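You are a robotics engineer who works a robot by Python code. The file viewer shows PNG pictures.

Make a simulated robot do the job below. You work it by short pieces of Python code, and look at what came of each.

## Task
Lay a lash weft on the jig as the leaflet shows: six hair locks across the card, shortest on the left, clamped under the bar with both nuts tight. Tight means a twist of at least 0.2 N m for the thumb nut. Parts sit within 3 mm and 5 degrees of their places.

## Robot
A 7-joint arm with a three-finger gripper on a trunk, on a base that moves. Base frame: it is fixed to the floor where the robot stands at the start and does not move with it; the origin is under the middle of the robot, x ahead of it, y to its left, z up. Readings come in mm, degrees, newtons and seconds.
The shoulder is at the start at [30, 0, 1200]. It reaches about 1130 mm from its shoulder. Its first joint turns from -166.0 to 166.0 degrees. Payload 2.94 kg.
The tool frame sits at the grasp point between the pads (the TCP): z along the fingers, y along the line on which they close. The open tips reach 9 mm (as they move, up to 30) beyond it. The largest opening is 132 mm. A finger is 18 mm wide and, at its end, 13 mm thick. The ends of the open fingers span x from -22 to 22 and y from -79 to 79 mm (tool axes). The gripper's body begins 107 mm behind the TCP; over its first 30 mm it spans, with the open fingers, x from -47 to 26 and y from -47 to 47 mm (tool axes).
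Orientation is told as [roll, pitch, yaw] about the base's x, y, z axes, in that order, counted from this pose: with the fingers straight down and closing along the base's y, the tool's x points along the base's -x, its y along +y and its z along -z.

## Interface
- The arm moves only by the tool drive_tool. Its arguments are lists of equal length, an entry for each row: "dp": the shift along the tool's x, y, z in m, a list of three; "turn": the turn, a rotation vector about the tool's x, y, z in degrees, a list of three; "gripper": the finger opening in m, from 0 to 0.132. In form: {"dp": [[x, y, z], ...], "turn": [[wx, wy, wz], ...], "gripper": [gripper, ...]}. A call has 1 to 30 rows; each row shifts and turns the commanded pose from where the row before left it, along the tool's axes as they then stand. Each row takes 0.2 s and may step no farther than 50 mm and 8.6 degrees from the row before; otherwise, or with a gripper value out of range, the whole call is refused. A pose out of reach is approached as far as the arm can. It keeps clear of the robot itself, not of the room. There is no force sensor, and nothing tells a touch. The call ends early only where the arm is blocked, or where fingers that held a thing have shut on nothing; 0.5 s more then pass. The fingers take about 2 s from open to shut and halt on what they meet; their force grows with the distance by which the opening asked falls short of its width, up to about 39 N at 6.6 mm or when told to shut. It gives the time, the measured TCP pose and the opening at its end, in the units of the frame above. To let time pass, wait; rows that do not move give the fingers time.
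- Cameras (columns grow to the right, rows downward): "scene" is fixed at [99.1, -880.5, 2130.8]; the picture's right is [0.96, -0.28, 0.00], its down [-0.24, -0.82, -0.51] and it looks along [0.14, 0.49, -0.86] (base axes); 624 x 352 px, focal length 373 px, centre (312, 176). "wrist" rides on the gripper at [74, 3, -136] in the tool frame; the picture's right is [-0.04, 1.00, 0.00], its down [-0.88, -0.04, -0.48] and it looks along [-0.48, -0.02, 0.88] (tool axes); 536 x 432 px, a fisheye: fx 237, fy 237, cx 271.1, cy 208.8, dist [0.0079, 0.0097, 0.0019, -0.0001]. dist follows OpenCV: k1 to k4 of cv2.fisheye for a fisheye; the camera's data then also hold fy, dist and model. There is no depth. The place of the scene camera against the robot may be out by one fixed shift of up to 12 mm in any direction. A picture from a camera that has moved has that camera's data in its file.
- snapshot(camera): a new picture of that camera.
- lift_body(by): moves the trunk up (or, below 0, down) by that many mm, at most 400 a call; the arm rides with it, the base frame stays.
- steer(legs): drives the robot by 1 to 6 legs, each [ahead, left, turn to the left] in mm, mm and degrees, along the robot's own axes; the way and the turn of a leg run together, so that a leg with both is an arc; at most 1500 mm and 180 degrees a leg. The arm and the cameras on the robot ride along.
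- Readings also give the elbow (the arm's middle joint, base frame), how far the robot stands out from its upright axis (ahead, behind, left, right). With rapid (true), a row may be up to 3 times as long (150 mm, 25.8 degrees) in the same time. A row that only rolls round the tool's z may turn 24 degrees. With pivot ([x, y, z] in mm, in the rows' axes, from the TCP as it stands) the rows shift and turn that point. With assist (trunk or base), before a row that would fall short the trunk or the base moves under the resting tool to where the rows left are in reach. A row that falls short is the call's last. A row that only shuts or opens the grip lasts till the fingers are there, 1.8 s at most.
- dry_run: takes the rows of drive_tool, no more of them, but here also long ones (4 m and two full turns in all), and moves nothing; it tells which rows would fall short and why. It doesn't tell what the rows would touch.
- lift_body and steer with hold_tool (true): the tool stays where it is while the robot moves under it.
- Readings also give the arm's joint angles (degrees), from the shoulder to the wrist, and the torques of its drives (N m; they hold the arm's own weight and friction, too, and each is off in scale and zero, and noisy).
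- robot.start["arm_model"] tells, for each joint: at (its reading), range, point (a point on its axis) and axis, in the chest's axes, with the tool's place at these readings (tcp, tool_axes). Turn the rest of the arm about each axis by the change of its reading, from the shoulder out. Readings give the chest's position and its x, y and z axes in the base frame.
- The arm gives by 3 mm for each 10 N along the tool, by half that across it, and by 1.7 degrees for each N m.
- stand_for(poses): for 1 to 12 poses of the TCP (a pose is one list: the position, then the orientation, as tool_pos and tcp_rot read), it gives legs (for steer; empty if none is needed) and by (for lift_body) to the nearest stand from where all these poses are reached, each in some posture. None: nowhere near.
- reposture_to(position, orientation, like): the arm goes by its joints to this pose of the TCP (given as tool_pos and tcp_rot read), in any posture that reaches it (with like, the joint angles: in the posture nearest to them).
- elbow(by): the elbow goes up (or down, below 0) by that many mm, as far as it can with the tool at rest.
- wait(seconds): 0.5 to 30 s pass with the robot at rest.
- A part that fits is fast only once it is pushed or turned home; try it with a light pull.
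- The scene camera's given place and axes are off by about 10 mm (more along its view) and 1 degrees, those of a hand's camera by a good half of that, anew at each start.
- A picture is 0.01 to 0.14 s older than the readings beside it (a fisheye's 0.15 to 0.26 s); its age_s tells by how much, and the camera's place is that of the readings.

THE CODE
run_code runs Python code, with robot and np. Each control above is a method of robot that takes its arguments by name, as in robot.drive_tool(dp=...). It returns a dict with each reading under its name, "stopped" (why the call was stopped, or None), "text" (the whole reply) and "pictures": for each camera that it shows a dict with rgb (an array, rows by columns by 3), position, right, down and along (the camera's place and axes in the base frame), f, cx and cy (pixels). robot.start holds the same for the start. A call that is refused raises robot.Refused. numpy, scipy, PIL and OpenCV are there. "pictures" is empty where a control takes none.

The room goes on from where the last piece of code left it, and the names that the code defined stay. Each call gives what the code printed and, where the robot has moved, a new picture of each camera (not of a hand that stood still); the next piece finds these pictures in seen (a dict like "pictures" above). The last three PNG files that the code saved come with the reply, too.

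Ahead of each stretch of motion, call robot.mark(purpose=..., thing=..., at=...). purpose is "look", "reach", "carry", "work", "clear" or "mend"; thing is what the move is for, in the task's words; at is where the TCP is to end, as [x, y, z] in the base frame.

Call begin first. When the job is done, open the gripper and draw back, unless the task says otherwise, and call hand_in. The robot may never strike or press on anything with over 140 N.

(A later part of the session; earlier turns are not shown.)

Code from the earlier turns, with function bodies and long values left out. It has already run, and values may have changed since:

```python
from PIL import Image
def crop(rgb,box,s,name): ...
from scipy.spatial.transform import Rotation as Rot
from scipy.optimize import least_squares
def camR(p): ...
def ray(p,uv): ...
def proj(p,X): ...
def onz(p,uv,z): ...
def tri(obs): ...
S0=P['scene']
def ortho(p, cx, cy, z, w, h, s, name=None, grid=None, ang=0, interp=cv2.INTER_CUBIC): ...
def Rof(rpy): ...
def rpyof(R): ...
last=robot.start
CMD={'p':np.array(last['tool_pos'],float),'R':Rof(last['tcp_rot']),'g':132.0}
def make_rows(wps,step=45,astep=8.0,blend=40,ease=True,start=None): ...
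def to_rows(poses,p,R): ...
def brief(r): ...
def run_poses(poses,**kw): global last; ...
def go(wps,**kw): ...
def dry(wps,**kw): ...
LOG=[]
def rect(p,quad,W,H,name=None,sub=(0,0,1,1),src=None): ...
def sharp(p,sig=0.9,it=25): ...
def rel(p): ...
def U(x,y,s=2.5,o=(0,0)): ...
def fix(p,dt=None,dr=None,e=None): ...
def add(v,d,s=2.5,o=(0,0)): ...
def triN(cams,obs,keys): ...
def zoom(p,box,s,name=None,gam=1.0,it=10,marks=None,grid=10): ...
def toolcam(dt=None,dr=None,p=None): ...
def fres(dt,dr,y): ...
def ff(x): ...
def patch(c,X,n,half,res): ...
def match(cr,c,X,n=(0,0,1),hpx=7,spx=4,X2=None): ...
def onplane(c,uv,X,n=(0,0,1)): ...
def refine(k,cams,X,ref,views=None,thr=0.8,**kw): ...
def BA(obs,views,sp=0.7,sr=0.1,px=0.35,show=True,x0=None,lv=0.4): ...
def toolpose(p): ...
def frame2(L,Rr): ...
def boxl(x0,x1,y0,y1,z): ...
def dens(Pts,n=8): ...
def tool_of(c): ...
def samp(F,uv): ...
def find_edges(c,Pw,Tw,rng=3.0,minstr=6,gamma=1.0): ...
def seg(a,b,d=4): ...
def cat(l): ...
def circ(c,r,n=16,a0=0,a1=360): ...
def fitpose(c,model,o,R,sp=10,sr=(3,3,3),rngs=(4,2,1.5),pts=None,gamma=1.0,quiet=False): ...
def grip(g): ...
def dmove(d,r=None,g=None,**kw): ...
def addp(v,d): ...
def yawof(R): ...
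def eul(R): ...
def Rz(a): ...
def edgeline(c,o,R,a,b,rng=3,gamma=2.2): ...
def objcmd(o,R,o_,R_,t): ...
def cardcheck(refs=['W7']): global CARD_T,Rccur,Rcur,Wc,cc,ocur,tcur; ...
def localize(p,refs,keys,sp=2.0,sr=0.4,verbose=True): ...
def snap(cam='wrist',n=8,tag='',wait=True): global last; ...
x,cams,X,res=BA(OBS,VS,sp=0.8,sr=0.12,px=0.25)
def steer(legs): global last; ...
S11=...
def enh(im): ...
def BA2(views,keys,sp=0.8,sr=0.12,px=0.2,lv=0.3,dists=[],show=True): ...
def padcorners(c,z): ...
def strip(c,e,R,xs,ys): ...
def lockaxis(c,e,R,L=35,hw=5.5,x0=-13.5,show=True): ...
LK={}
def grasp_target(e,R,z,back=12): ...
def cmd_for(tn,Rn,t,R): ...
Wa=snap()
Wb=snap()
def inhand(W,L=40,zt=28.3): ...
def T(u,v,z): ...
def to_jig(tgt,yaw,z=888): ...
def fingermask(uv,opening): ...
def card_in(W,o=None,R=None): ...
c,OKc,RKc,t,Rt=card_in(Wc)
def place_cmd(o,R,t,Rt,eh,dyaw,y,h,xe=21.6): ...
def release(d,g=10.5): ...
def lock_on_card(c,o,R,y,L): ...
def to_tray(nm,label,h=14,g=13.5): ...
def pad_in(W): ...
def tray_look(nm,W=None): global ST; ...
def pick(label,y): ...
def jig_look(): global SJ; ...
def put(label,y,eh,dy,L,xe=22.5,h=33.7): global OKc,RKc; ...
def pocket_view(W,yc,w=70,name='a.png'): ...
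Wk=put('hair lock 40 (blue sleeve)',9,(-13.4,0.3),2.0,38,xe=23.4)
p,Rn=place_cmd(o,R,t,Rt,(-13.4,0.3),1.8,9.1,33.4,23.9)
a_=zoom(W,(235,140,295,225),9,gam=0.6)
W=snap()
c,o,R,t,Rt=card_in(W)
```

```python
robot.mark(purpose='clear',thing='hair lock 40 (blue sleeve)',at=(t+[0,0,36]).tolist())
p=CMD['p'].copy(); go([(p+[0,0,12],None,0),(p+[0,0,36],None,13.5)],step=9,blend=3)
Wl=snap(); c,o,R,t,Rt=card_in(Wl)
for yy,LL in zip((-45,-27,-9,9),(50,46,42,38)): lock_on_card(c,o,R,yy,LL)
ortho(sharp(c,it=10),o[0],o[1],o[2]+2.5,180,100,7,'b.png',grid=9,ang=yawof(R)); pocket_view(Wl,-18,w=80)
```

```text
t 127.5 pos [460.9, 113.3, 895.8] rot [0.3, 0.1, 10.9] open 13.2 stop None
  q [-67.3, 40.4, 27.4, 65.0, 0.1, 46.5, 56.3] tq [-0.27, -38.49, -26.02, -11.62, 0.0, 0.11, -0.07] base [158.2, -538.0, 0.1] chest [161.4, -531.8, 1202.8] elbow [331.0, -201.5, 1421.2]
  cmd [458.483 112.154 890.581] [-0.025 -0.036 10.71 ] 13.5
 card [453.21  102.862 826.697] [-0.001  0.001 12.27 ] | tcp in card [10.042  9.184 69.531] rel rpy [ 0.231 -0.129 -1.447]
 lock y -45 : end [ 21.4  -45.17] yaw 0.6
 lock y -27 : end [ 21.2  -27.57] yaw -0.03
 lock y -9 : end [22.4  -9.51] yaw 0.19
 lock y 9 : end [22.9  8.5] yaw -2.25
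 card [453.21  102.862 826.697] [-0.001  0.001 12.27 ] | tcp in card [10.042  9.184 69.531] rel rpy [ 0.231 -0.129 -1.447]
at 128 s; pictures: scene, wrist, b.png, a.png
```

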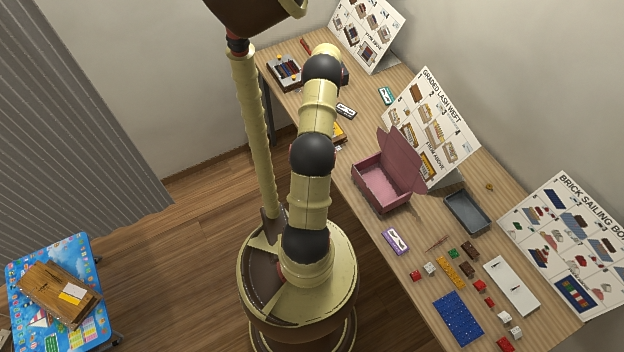

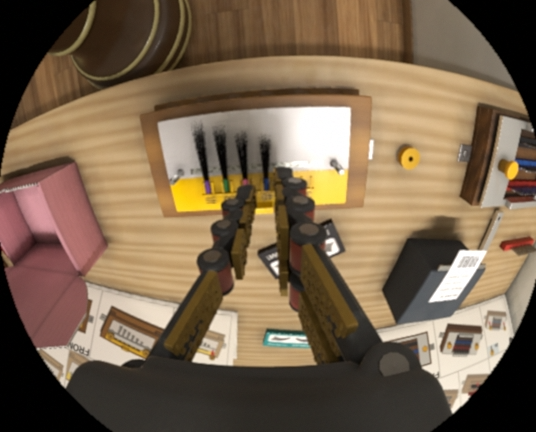

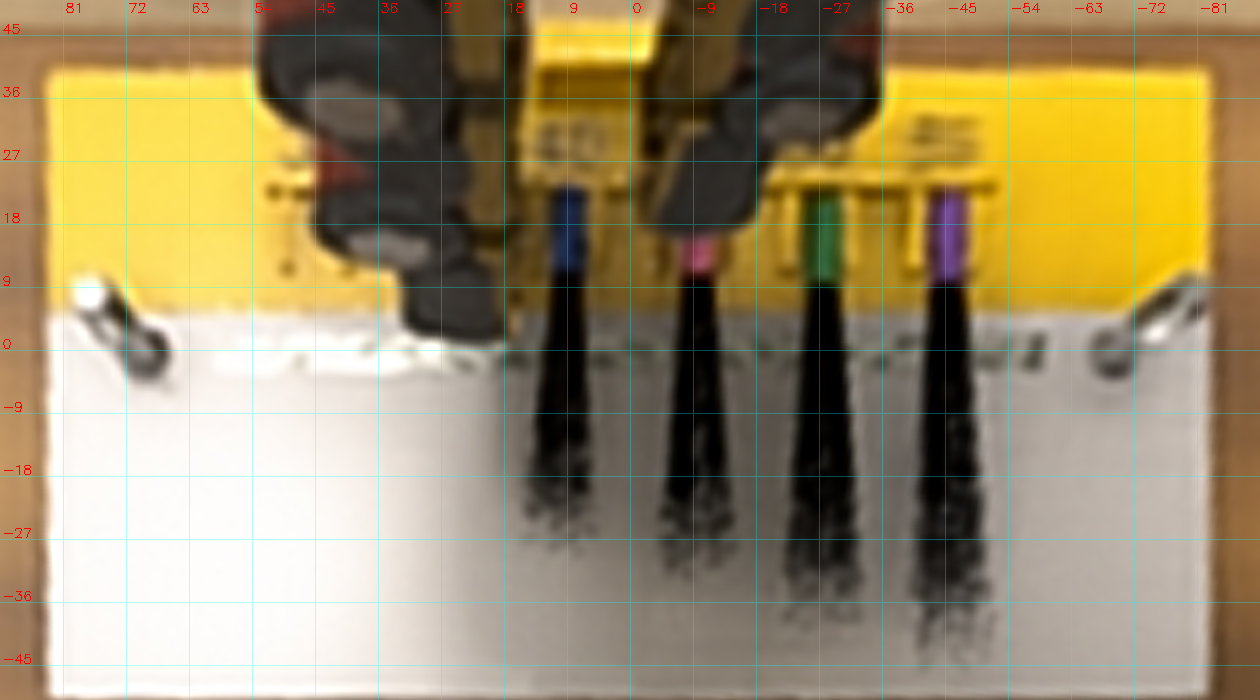

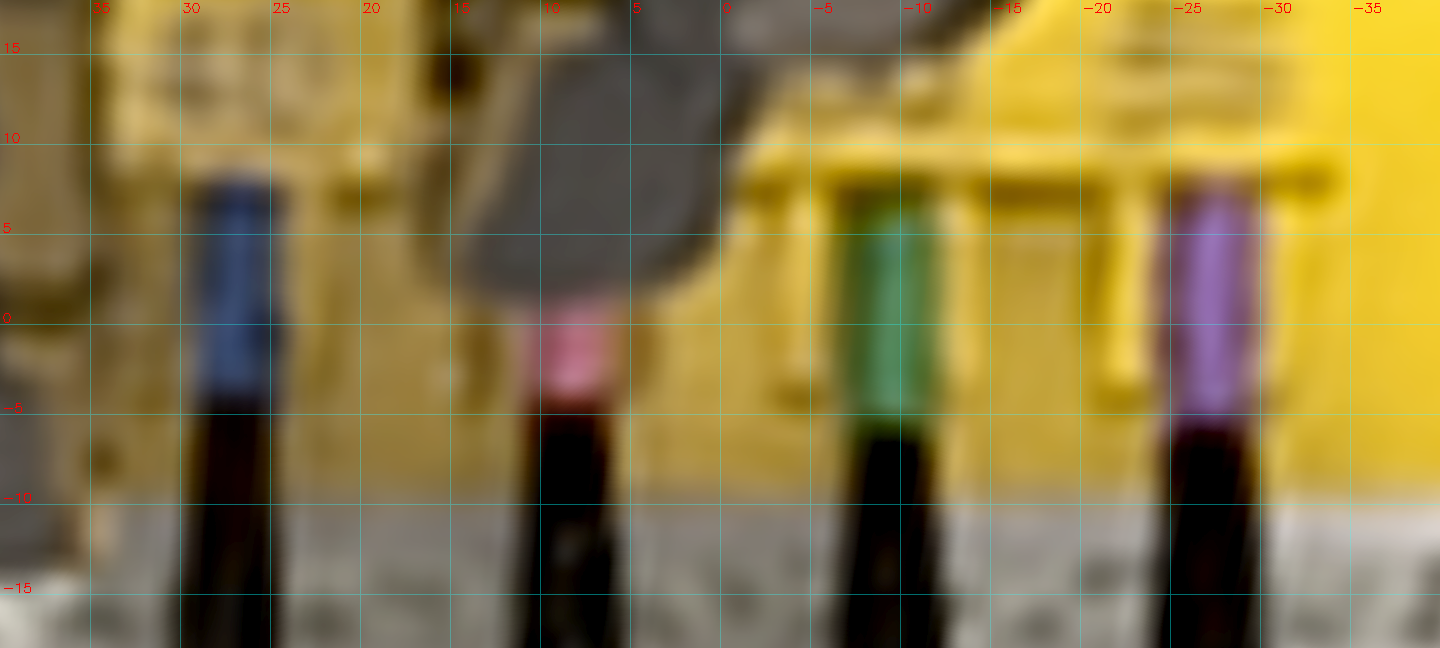

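```python
t,R=to_tray('white','hair lock 35 (white sleeve)')
```

```text
t 134.0 pos [870.4, -659.2, 834.1] rot [0.3, -0.1, 12.9] open 13.2 stop None
  q [10.2, 43.5, 30.1, 64.6, 0.7, 41.4, -23.6] tq [-0.26, -39.28, -25.0, -10.16, -0.06, 0.04, -0.01] base [158.2, -538.0, 0.1] chest [167.7, -540.5, 1202.2] elbow [563.3, -608.4, 1385.4]
  cmd [ 868.797 -661.53   832.227] [ 0.     0.    12.779] 13.5
 pad [ 877.129 -738.83   789.977] [ 0.247 -0.206 12.815] | tcp in pad [11.825 79.425 44.629] rel rpy [0.082 0.056 0.16 ]
  lock end [ 882.687 -655.504  792.7  ] yaw 14.4 width [8.5 6.5 5.6] mad 0.05 junction shift 0.6
 in tool [-12.13    0.509  42.326]
at 135 s; pictures: scene, wrist, a.png
```

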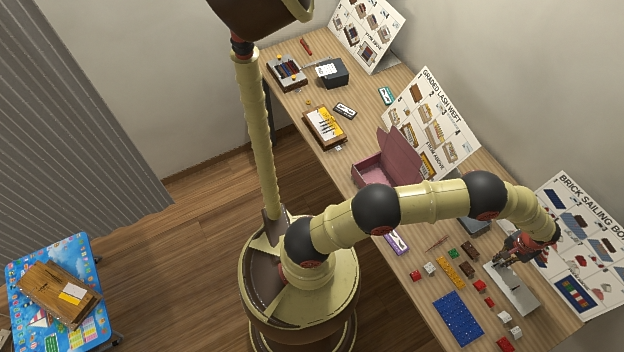

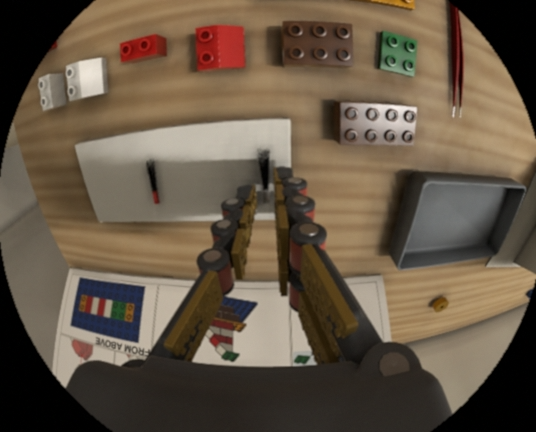

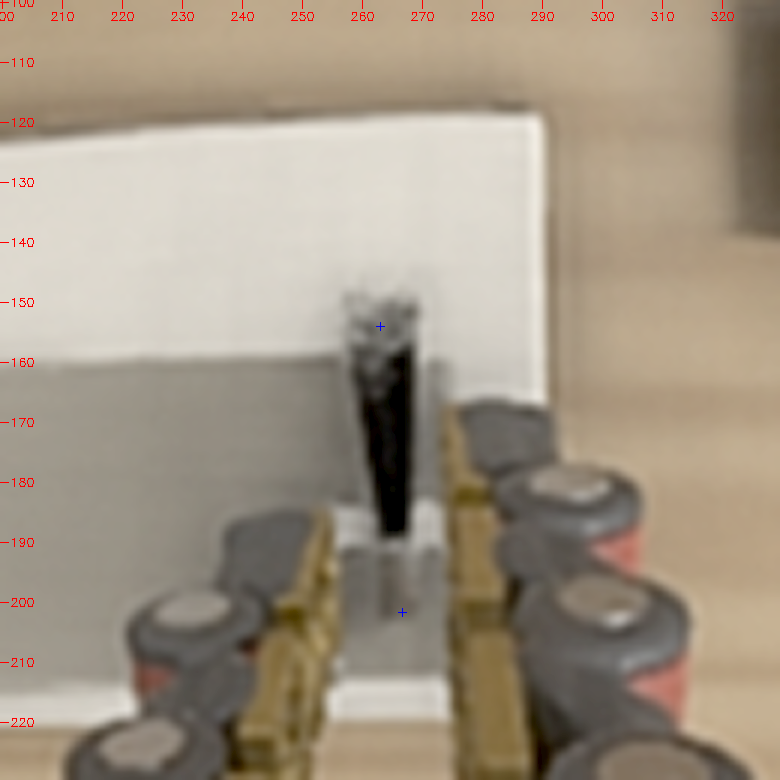

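```python
ST[0][2]-=0.1
Wm=pick('hair lock 35 (white sleeve)',27)
```

```text
move [ -0.057   0.446 -14.411]
t 136.6 pos [870.3, -658.8, 819.0] rot [-0.1, 0.0, 14.2] open 7.0 stop None
  q [10.0, 44.8, 30.4, 64.0, -0.1, 40.3, -24.1] tq [-0.43, -39.84, -24.95, -9.68, 0.0, 0.04, -0.04] base [158.2, -538.0, 0.1] chest [167.8, -540.5, 1202.1] elbow [568.6, -604.8, 1378.1]
  cmd [ 868.739 -661.084  817.815] [-0.329  0.149 14.205] 0
t 143.0 pos [455.6, 131.2, 875.2] rot [0.1, -0.1, 10.8] open 7.0 stop None
  q [-68.3, 44.0, 26.9, 61.7, -0.1, 46.8, 57.5] tq [0.14, -40.39, -25.53, -10.65, 0.01, -0.04, -0.08] base [158.2, -538.0, 0.1] chest [162.8, -531.4, 1202.5] elbow [326.2, -181.2, 1398.3]
  cmd [452.589 128.77  869.455] [ 0.     0.    10.755] 0.0
 open 7.0 tq [-0.38, -39.62, -26.02, -11.15, -0.04, 0.07, -0.02]
 card [452.868 103.198 826.028] [-0.072  0.031 12.403] | tcp in card [ 8.44  26.353 49.27 ] rel rpy [ 0.101 -0.2   -1.549]
 junction -12.8 end -0.1
at 144 s; pictures: scene, wrist, b.png
```

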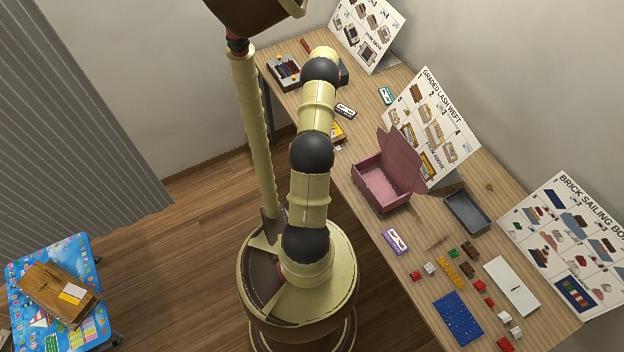

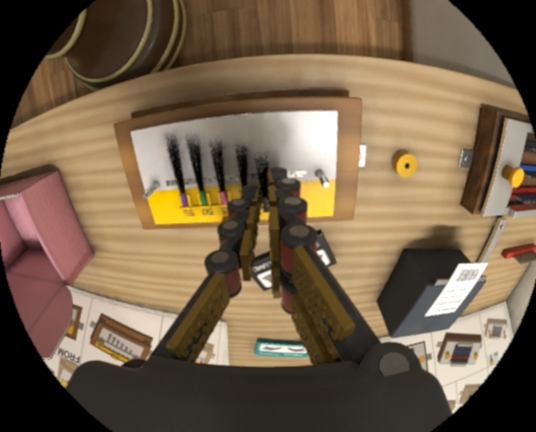

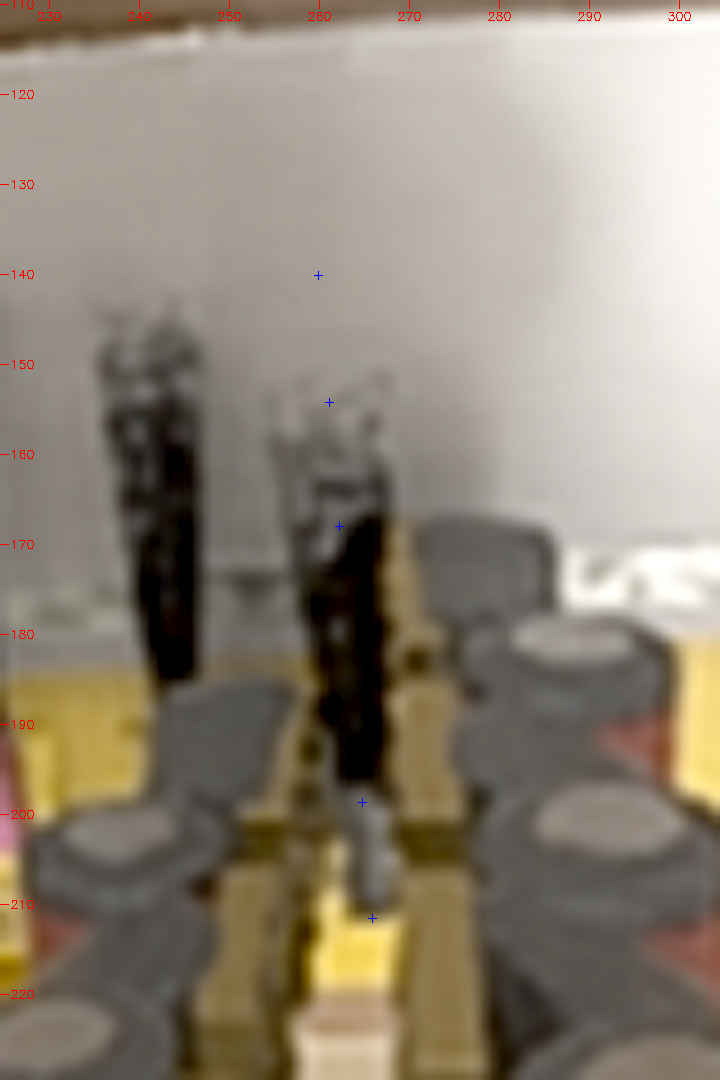

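```python
def put(label,y,eh,dy,L,xe=23.0,h=33.7):
    global OKc,RKc
    c,o,R,t,Rt=SJ; OKc,RKc=o,R
    p,Rn=place_cmd(o,R,t,Rt,eh,dy,y,h,xe); Rn=Rz(yawof(Rn@CMD['R'].T))@CMD['R']; print(' move',p-CMD['p'])
    go([(p+[0,0,9],Rn,None),(p,Rn,None)],step=5,blend=3)
    W=snap(); c,o,R,t,Rt=card_in(W); q_=R.T@(t+Rt@[*eh,28.3]-o); print(' lock end in card',q_,'tq',last['joint torques'])
    d=np.array([xe-q_[0],y-q_[1],0]); assert np.abs(d).max()<2.5
    g=round(last['opening']+3.4,1); p=CMD['p']; Rn=CMD['R']; rows=[]
    if abs(d[1])>0.6 or d[0]<-0.35 or d[0]>0.5: p=p+R@d*0.8; rows=[(p,Rn,0)]*2
    run_poses(rows+[(p,Rn,g)]*3)
    robot.mark(purpose='clear',thing=label,at=(t+[0,0,36]).tolist())
    go([(p+[0,0,12],None,g),(p+[0,0,36],None,13.5)],step=9,blend=5)
    W=snap(); c,o,R,t,Rt=card_in(W)
    for yy,LL in zip((-45,-27,-9,9,27,45),(50,46,42,38,34,30)):
        if yy<=y: lock_on_card(c,o,R,yy,LL)
    ortho(sharp(c,it=10),o[0],o[1],o[2]+2.5,180,100,7,'b.png',grid=9,ang=yawof(R))
    return W
Wn=put('hair lock 35 (white sleeve)',27,(-13.4,0.3),2.0,34)
pocket_view(Wn,-9,w=100)
```

```text
move [  0.952   1.023 -15.572]
t 144.8 pos [457.0, 132.7, 858.6] rot [-0.1, 0.0, 10.3] open 7.0 stop None
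  q [-68.2, 45.7, 27.0, 60.7, 0.0, 46.2, 58.0] tq [-0.35, -40.57, -25.61, -10.58, -0.12, -0.11, 0.01] base [158.2, -538.0, 0.1] chest [162.8, -531.5, 1202.6] elbow [332.3, -183.1, 1387.7]
  cmd [453.541 129.793 853.884] [ 0.     0.    10.303] 0.0
 card [453.573 103.761 825.71 ] [-0.029  0.062 12.392] | tcp in card [ 9.735 27.354 33.53 ] rel rpy [ 0.045 -0.085 -2.044]
 lock end in card [23.18  27.197  5.25 ] tq [-0.26, -39.69, -25.78, -11.0, -0.02, -0.02, -0.04]
t 146.5 pos [456.2, 133.7, 859.3] rot [-0.1, 0.0, 10.3] open 10.3 stop None
  q [-68.3, 45.8, 26.9, 60.6, 0.0, 46.3, 58.0] tq [-0.27, -38.86, -24.91, -10.34, -0.01, -0.02, -0.05] base [158.2, -538.0, 0.1] chest [162.7, -531.6, 1202.6] elbow [331.3, -180.1, 1386.7]
  cmd [453.541 129.793 853.884] [ 0.     0.    10.303] 10.4
t 148.2 pos [457.0, 133.0, 894.8] rot [0.4, -0.1, 10.4] open 13.6 stop None
  q [-68.2, 42.6, 26.4, 62.2, 0.1, 48.0, 57.9] tq [-0.08, -40.29, -25.39, -10.85, -0.02, 0.08, -0.02] base [158.2, -538.0, 0.1] chest [162.9, -531.3, 1202.5] elbow [325.4, -192.1, 1408.4]
  cmd [453.541 129.793 889.884] [ 0.     0.    10.303] 13.5
 card [453.499 104.387 826.016] [ 0.042  0.047 12.481] | tcp in card [ 9.29  26.666 68.732] rel rpy [ 0.263 -0.152 -2.137]
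 lock y -45 : end [ 22.4  -45.15] yaw 0.44
 lock y -27 : end [ 21.1  -27.62] yaw -0.1
 lock y -9 : end [22.7  -9.48] yaw -0.01
 lock y 9 : end [22.5   8.54] yaw -2.01
 lock y 27 : end [22.3  26.44] yaw -0.71
 card [453.499 104.387 826.016] [ 0.042  0.047 12.481] | tcp in card [ 9.29  26.666 68.732] rel rpy [ 0.263 -0.152 -2.137]
at 149 s; pictures: scene, wrist, b.png, a.png
```

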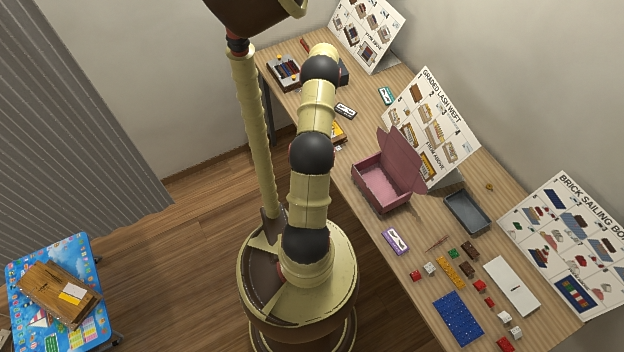

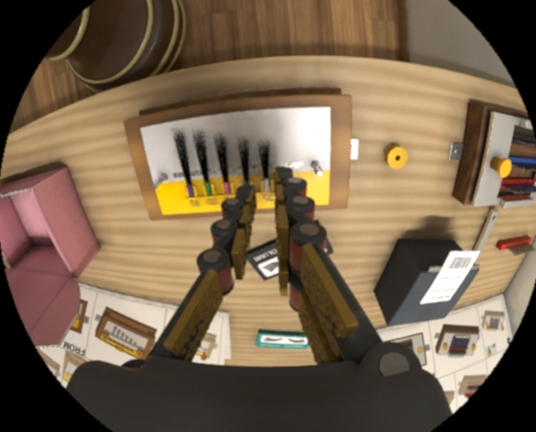

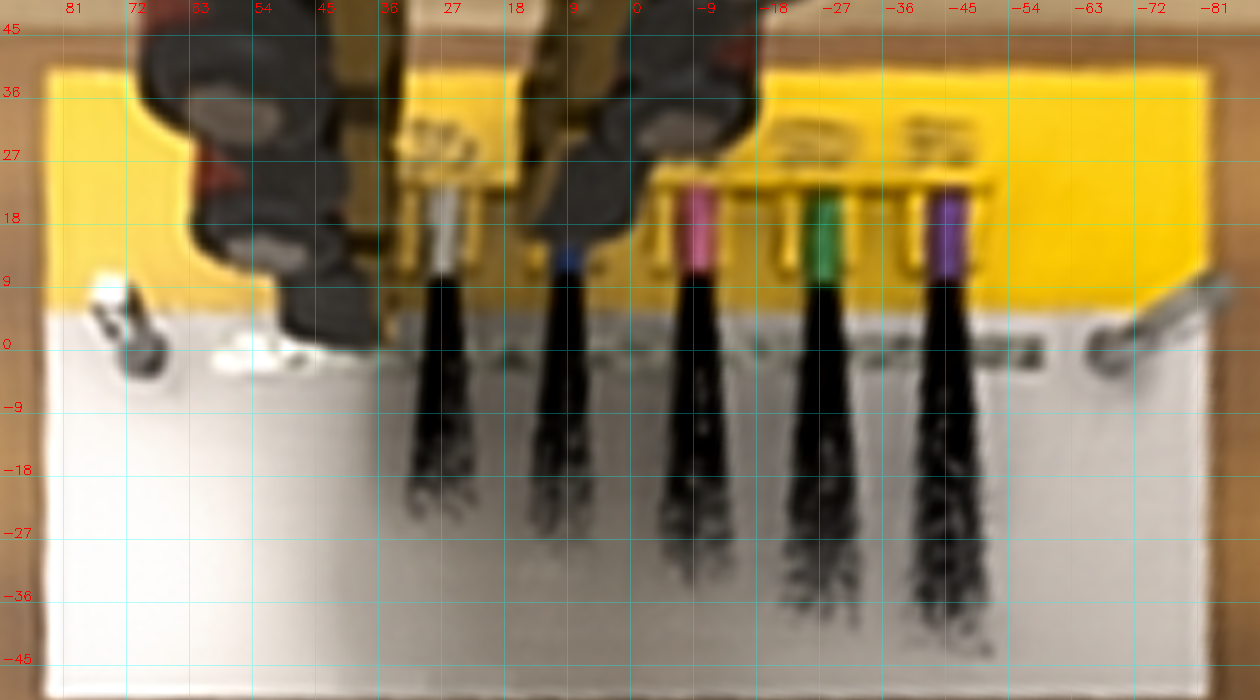

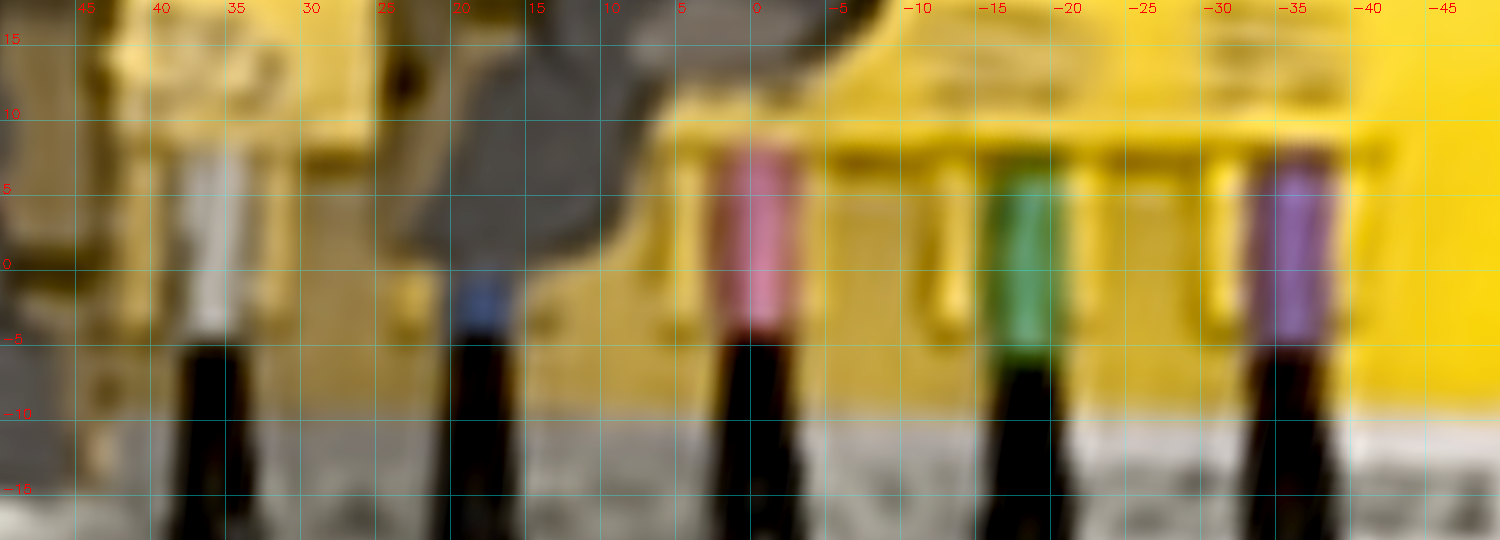

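```python
def lockview(c,e,Rl,L=58,s=9):
    oo=e-Rl[:,0]*(L/2-3); return ((ortho(sharp(c,it=12),oo[0],oo[1],e[2],20,L,s,ang=yawof(Rl))/255.)**0.6*255).astype(np.uint8)
ims=[]
for W in (Wk,Wl,Wm,Wn):
    c,o,R,t,Rt=card_in(W); e,Rl=lockaxis(c,o+R@[22,9,2.3],Rz(yawof(R)),L=40,hw=6); ims.append(lockview(c,e,Rl))
pads=[W for W in LOG if W['cam']=='wrist' and W['tcp'][1]<-600]
print(len(pads)); ims2=[]
for W in pads[1:]:
    c=fix(W)
    for nm,lst in(('blue',ims),('white',ims2)):
        if nm=='blue' and (W is pads[-1] or W is Wa or W is Wb): continue
        e,Rl=LK[nm]; d=Rl.T@(e-c['position']); print(nm,'view angle',round(np.degrees(np.arctan2(d[1],-d[2]))),end='; '); lst.append(lockview(c,e,Rl))
Image.fromarray(np.hstack(ims)).save('a.png');Image.fromarray(np.hstack(ims2)).save('b.png')
```

```text
card [452.777 102.736 825.976] [-0.097  0.042 12.582] | tcp in card [11.111  8.954 70.007] rel rpy [-0.065  0.344 -2.115]
  lock end [474.483 117.043 828.244] yaw 13.18 width [8.7 7.6 5.8] mad 0.1 junction shift 2.3
 card [453.209 102.865 826.697] [-0.003  0.006 12.272] | tcp in card [10.036  9.177 69.532] rel rpy [ 0.234 -0.134 -1.449]
  lock end [473.796 115.958 828.994] yaw 9.81 width [9.5 7.5 5.2] mad 0.1 junction shift 0.9
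 card [452.866 103.194 826.035] [-0.063  0.033 12.405] | tcp in card [ 8.442 26.364 49.259] rel rpy [ 0.092 -0.202 -1.551]
  lock end [469.001 115.507 828.312] yaw 10.37 width [8.9 7.  4. ] mad 0.05 junction shift -3.6
 card [453.499 104.387 826.016] [ 0.042  0.047 12.481] | tcp in card [ 9.29  26.666 68.732] rel rpy [ 0.263 -0.152 -2.137]
  lock end [473.613 117.637 828.305] yaw 10.6 width [9.1 7.2 5.5] mad 0.05 junction shift 0.5
8
blue view angle -9; white view angle 36; white view angle 40; white view angle 36; blue view angle -40; white view angle 5; blue view angle -32; white view angle 17; blue view angle -2; white view angle 41; white view angle -3;
at 149 s; pictures: a.png, b.png
```

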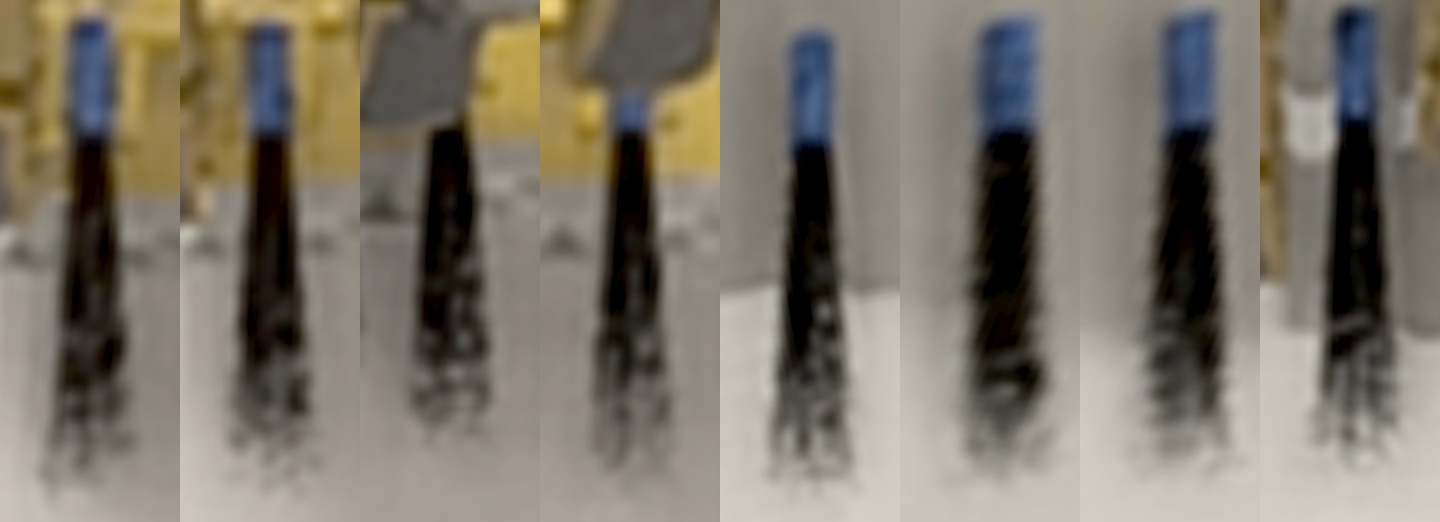

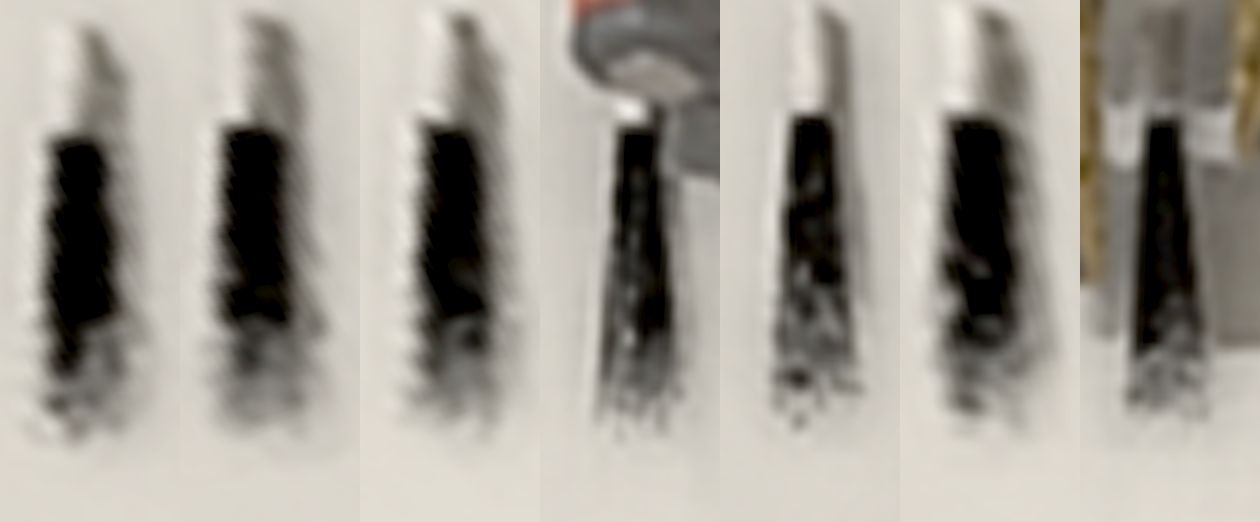

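```python
t,R=to_tray('red','shortest hair lock (red sleeve)')
```

```text
t 155.2 pos [890.0, -752.4, 833.2] rot [0.3, 0.0, 7.2] open 13.6 stop None
  q [17.2, 49.9, 26.3, 57.1, 0.5, 46.5, -24.7] tq [-0.43, -40.92, -25.96, -10.82, -0.13, 0.2, -0.01] base [158.2, -538.0, 0.1] chest [167.4, -540.3, 1202.6] elbow [569.4, -655.2, 1359.3]
  cmd [ 887.13  -756.261  832.227] [0.    0.    7.203] 13.5
 pad [ 877.208 -739.038  789.526] [-0.008 -0.247 12.549] | tcp in pad [ 10.105 -16.121  44.614] rel rpy [ 0.293  0.182 -5.484]
  lock end [ 902.465 -750.548  791.915] yaw 9.35 width [7.7 6.8 5.4] mad 0.05 junction shift 1.8
 in tool [-12.194   0.337  42.286]
at 156 s; pictures: scene, wrist, a.png
```

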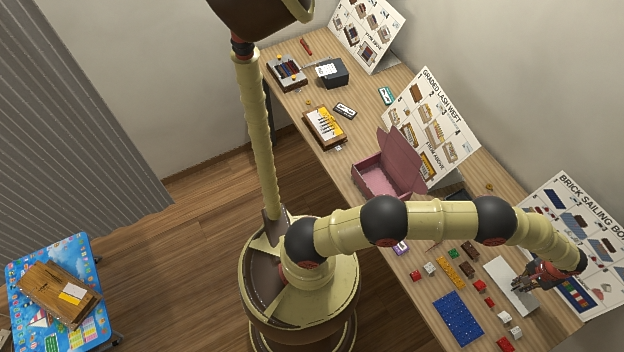

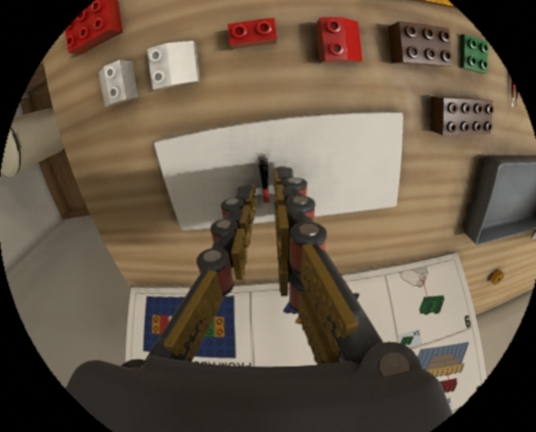

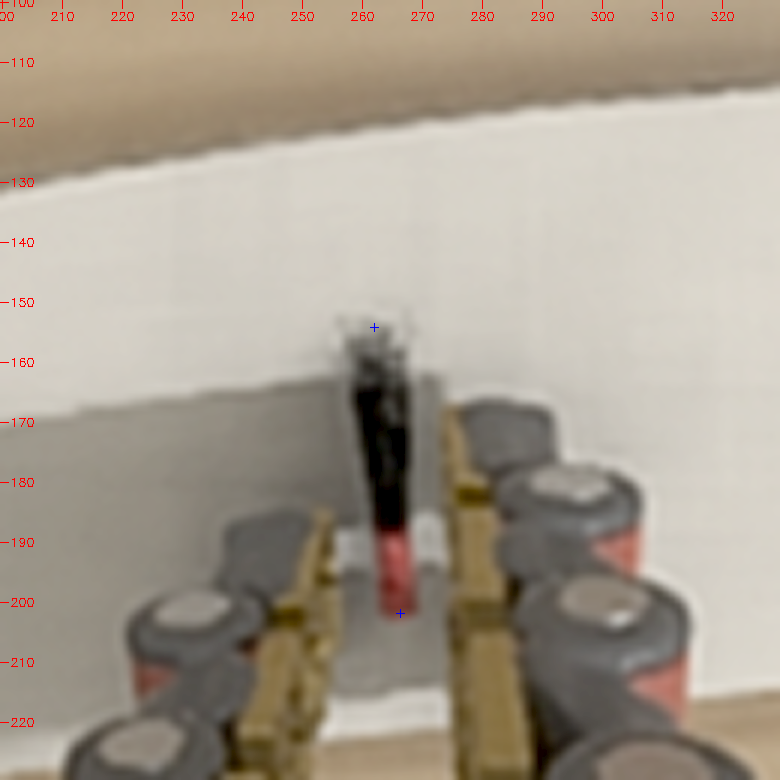

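```python
Wo=pick('shortest hair lock (red sleeve)',45)
```

```text
move [  0.041   0.085 -14.291]
t 158.0 pos [889.6, -754.3, 820.2] rot [0.0, 0.0, 9.5] open 6.8 stop None
  q [17.1, 51.1, 26.5, 56.4, 0.0, 45.6, -26.6] tq [-0.17, -41.45, -25.69, -10.56, -0.06, 0.0, -0.03] base [158.2, -538.0, 0.1] chest [167.4, -540.3, 1202.5] elbow [574.8, -656.9, 1349.4]
  cmd [ 887.171 -756.176  817.936] [-0.309  0.066  9.485] 0
t 164.7 pos [451.2, 148.6, 875.9] rot [0.2, -0.2, 10.6] open 6.8 stop None
  q [-69.1, 46.2, 25.7, 58.9, -0.1, 48.5, 58.7] tq [-0.41, -40.4, -26.07, -11.25, -0.02, 0.1, 0.01] base [158.2, -538.0, 0.1] chest [162.4, -532.5, 1202.4] elbow [324.6, -181.0, 1388.3]
  cmd [449.397 146.838 870.228] [ 0.     0.    10.603] 0.0
 open 6.8 tq [-0.48, -41.69, -25.77, -11.13, 0.01, -0.05, -0.02]
 card [453.119 103.139 826.105] [ 0.017  0.015 12.427] | tcp in card [ 8.156 44.433 49.816] rel rpy [ 0.01  -0.22  -1.954]
 junction -12.9 end -0.4
at 165 s; pictures: scene, wrist, b.png
```

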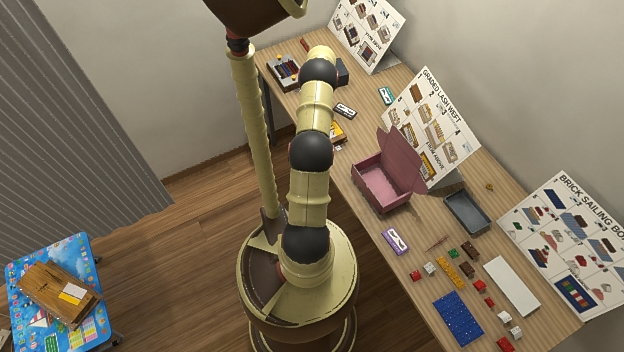

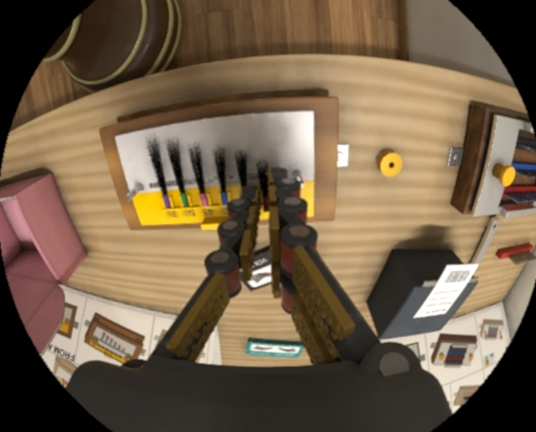

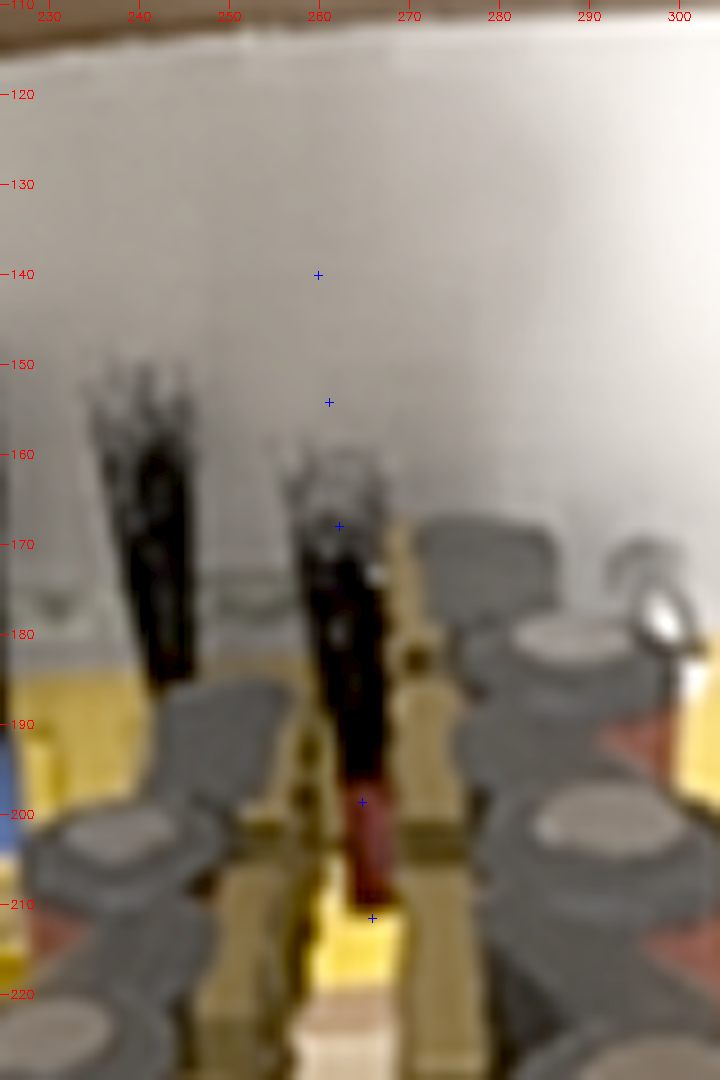

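```python
Wp=put('shortest hair lock (red sleeve)',45,(-13.05,0.3),2.0,30)
pocket_view(Wp,0,w=110)
zoom(Wp,(430,180,536,300),8,'c.png',gam=0.8);
```

```text
move [  1.589   1.095 -16.116]
t 166.8 pos [452.2, 149.5, 859.8] rot [0.2, -0.2, 10.6] open 6.8 stop None
  q [-69.0, 47.9, 25.8, 57.9, -0.1, 47.8, 58.6] tq [-0.34, -41.74, -26.08, -11.15, -0.06, 0.03, 0.02] base [158.2, -538.0, 0.1] chest [162.4, -532.4, 1202.4] elbow [329.4, -172.6, 1377.0]
  cmd [450.986 147.933 854.111] [ 0.     0.    10.557] 0.0
 card [451.99  103.751 825.835] [ 0.024  0.031 12.367] | tcp in card [10.006 44.709 33.393] rel rpy [ 0.06  -0.175 -1.93 ]
 lock end in card [23.146 44.596  5.133] tq [0.09, -41.0, -26.28, -11.2, -0.01, 0.03, -0.06]
t 168.2 pos [453.5, 150.1, 859.9] rot [0.1, -0.1, 10.6] open 9.9 stop None
  q [-69.0, 48.0, 25.7, 57.8, -0.1, 47.9, 58.6] tq [-0.18, -40.19, -25.4, -11.05, 0.01, -0.06, -0.02] base [158.2, -538.0, 0.1] chest [162.4, -532.6, 1202.5] elbow [328.3, -174.1, 1373.6]
  cmd [450.986 147.933 854.111] [ 0.     0.    10.557] 10.2
t 169.7 pos [452.8, 149.2, 895.1] rot [0.1, -0.1, 10.6] open 13.9 stop None
  q [-69.0, 45.1, 25.0, 59.1, 0.0, 50.3, 58.6] tq [-0.13, -40.04, -26.48, -11.42, 0.02, 0.09, -0.06] base [158.2, -538.0, 0.1] chest [162.3, -532.5, 1202.4] elbow [327.8, -181.9, 1397.1]
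  cmd [450.986 147.933 890.111] [ 0.     0.    10.557] 13.5
 card [452.742 103.69  826.12 ] [ 0.078  0.012 12.458] | tcp in card [ 9.955 44.492 69.606] rel rpy [ 0.049 -0.074 -2.015]
 lock y -45 : end [ 21.8  -45.01] yaw 0.41
 lock y -27 : end [ 20.9  -27.79] yaw -0.18
 lock y -9 : end [22.4  -9.69] yaw -0.28
 lock y 9 : end [22.6   8.53] yaw -2.03
 lock y 27 : end [22.3  26.44] yaw -0.61
 lock y 45 : end [22.   44.75] yaw -0.27
 card [452.742 103.69  826.12 ] [ 0.078  0.012 12.458] | tcp in card [ 9.955 44.492 69.606] rel rpy [ 0.049 -0.074 -2.015]
at 170 s; pictures: scene, wrist, b.png, a.png, c.png
```

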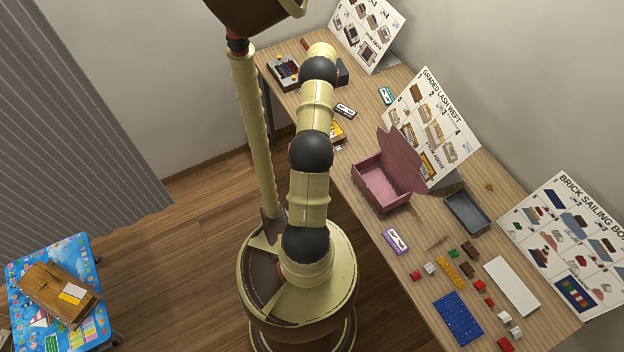

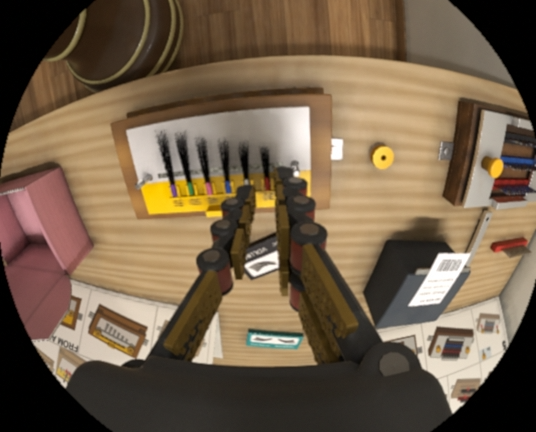

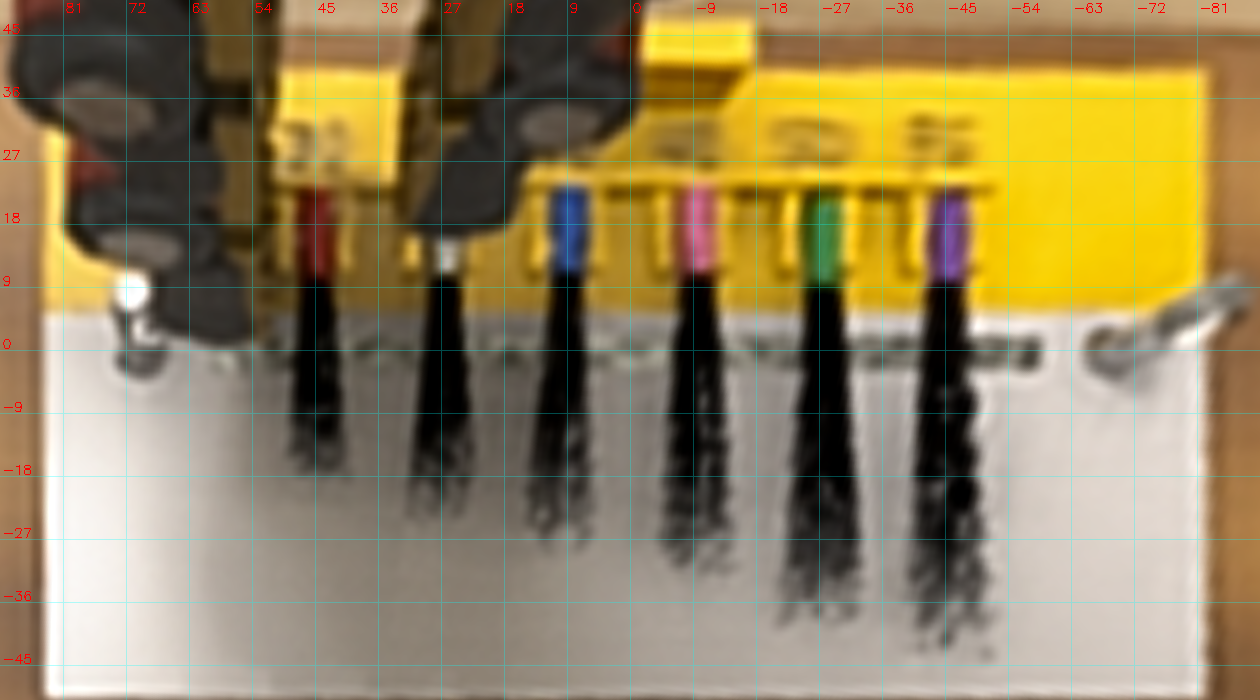

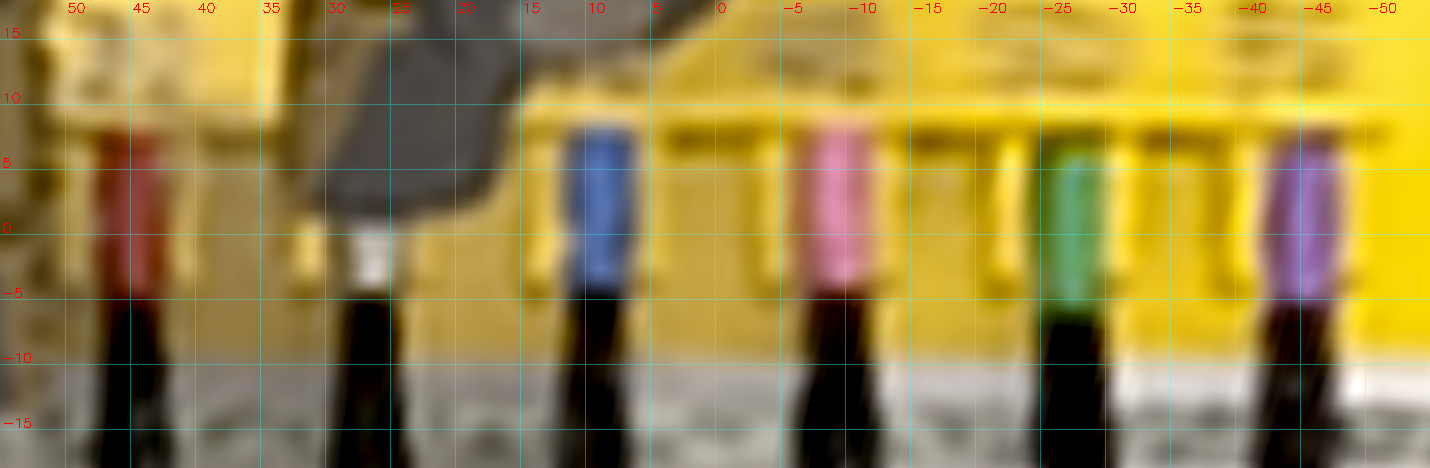

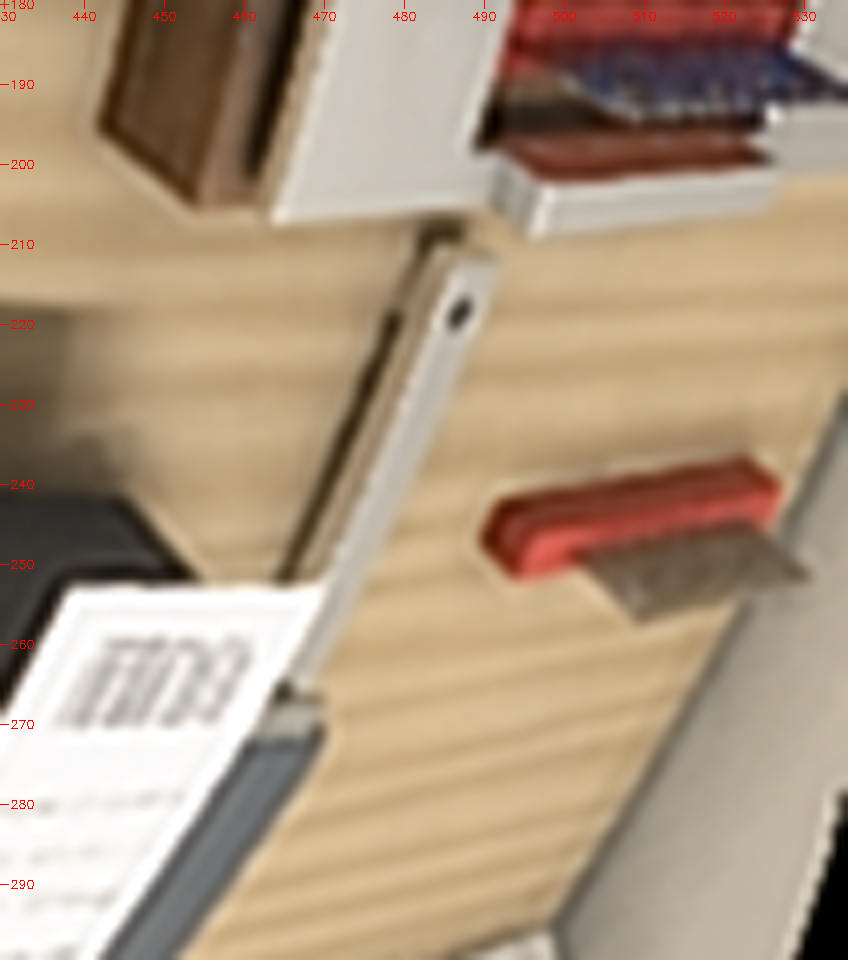

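```python
cp_=fix(Wp); c10=cams['W10']
# scene camera registered on known points
sp=[('kFR',None)]
pts3=[X['nut1'],X['nut2'],X['cFR'],X['cBR'],X['cBL'],X['cFL'],X['pFL'],X['pFR'],X['pBL'],X['pBR'],X['jFL'],X['lab']]
pts2=[U(338,434,7,(260,40)),U(903,917,7,(360,55)),U(735,512,7,(260,40)),U(838,461,7,(260,40)),U(697,302,7,(260,40)),U(595,349,7,(260,40)),U(138,232,11,(470,245)),U(583,790,11,(470,245)),U(330,108,11,(470,245)),U(778,657,11,(470,245)),U(295,508,7,(260,40)),U(542,220,7,(260,40))]
def scam(e,S=S0):
    q_=dict(S); Rc=Rot.from_rotvec(np.radians(e[3:])).as_matrix()@camR(S); q_.update(position=S['position']+e[:3],right=Rc[:,0],down=Rc[:,1],along=Rc[:,2]); return q_
s=least_squares(lambda e:np.r_[(proj(scam(e),pts3)-pts2).ravel()/0.4,e[:3]/12,e[3:]],np.zeros(6),loss='soft_l1'); ES=s.x; SC=scam(ES); print(ES,(s.fun[:-6]*0.4).round(1))
print('near hole',tri([(cp_,(487,218.7)),(c10,U(1211,540)),(SC,U(305,193,7,(260,40)))]))
print('far hole',tri([(cp_,(464.7,266)),(SC,U(486,123,7,(260,40)))]))
for nm,uv in dict(BL=(566,127),BR=(623,236),FR=(467,277),FL=(413,163)).items(): print('box',nm,onz(SC,U(*uv,7,(260,40)),853))
print('label',onz(SC,[U(385,192,7,(260,40)),U(415,260,7,(260,40))],854))
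print('other jig',onz(SC,[U(204,100,7,(260,40)),U(331,266,7,(260,40))],825),tri([(cp_,(494,168)),(SC,U(236,255,7,(260,40)))]))
print('brush',tri([(cp_,(493,248)),(SC,U(355,97,7,(260,40)))]))
```

```text
[ 12.166   9.055 -17.19   -0.229   0.083   0.167] [-0.1 -0.2  0.2  1.4 -0.8  0.2  0.4 -0.2  0.3 -0.1 -0.7  0.2 -0.  -0.2 -0.3 -0.   0.2  0.3  0.1 -0.4  0.2 -0.1 -0.2  0.3]
near hole (array([458.155, 468.36 , 814.944]), [array([ 1. , -1.6]), array([ 0.4, -0.3]), array([0.8, 0. ])])
far hole (array([619.501, 598.106, 733.79 ]), [array([-4.9,  2. ]), array([-2. , -1.1])])
box BL [[634.432 441.628 853.   ]]
box BR [[638.17  332.077 853.   ]]
box FR [[526.767 325.239 853.   ]]
box FL [[523.08 437.4  853.  ]]
label [[496.596 415.059 854.   ]
 [497.871 348.702 854.   ]]
other jig [[407.891 568.424 825.   ]
 [450.434 387.303 825.   ]] (array([389.224, 405.982, 833.768]), [array([0.3, 0.1]), array([0. , 0.1])])
brush (array([523.481, 578.252, 790.493]), [array([ 0.6, -0.4]), array([0.3, 0.1])])
at 170 s; pictures: none, as the robot has not moved
```

```python
for z in (790,796): print(z,onz(cp_,[(487,218.7),(467,264)],z),onz(SC,[U(305,193,7,(260,40)),U(486,123,7,(260,40))],z))
Image.fromarray(np.hstack([ortho(scam(ES,S11),520,480,793,400,400,1.8,grid=50),ortho(cp_,520,480,793,400,400,1.8,grid=50)])).save('a.png')
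```

```text
790 [[470.728 506.281 790.   ]
 [563.374 524.465 790.   ]] [[461.291 495.315 790.   ]
 [606.221 527.336 790.   ]]
796 [[468.364 497.027 796.   ]
 [558.646 514.746 796.   ]] [[459.704 489.119 796.   ]
 [603.978 520.995 796.   ]]
at 170 s; pictures: a.png
```

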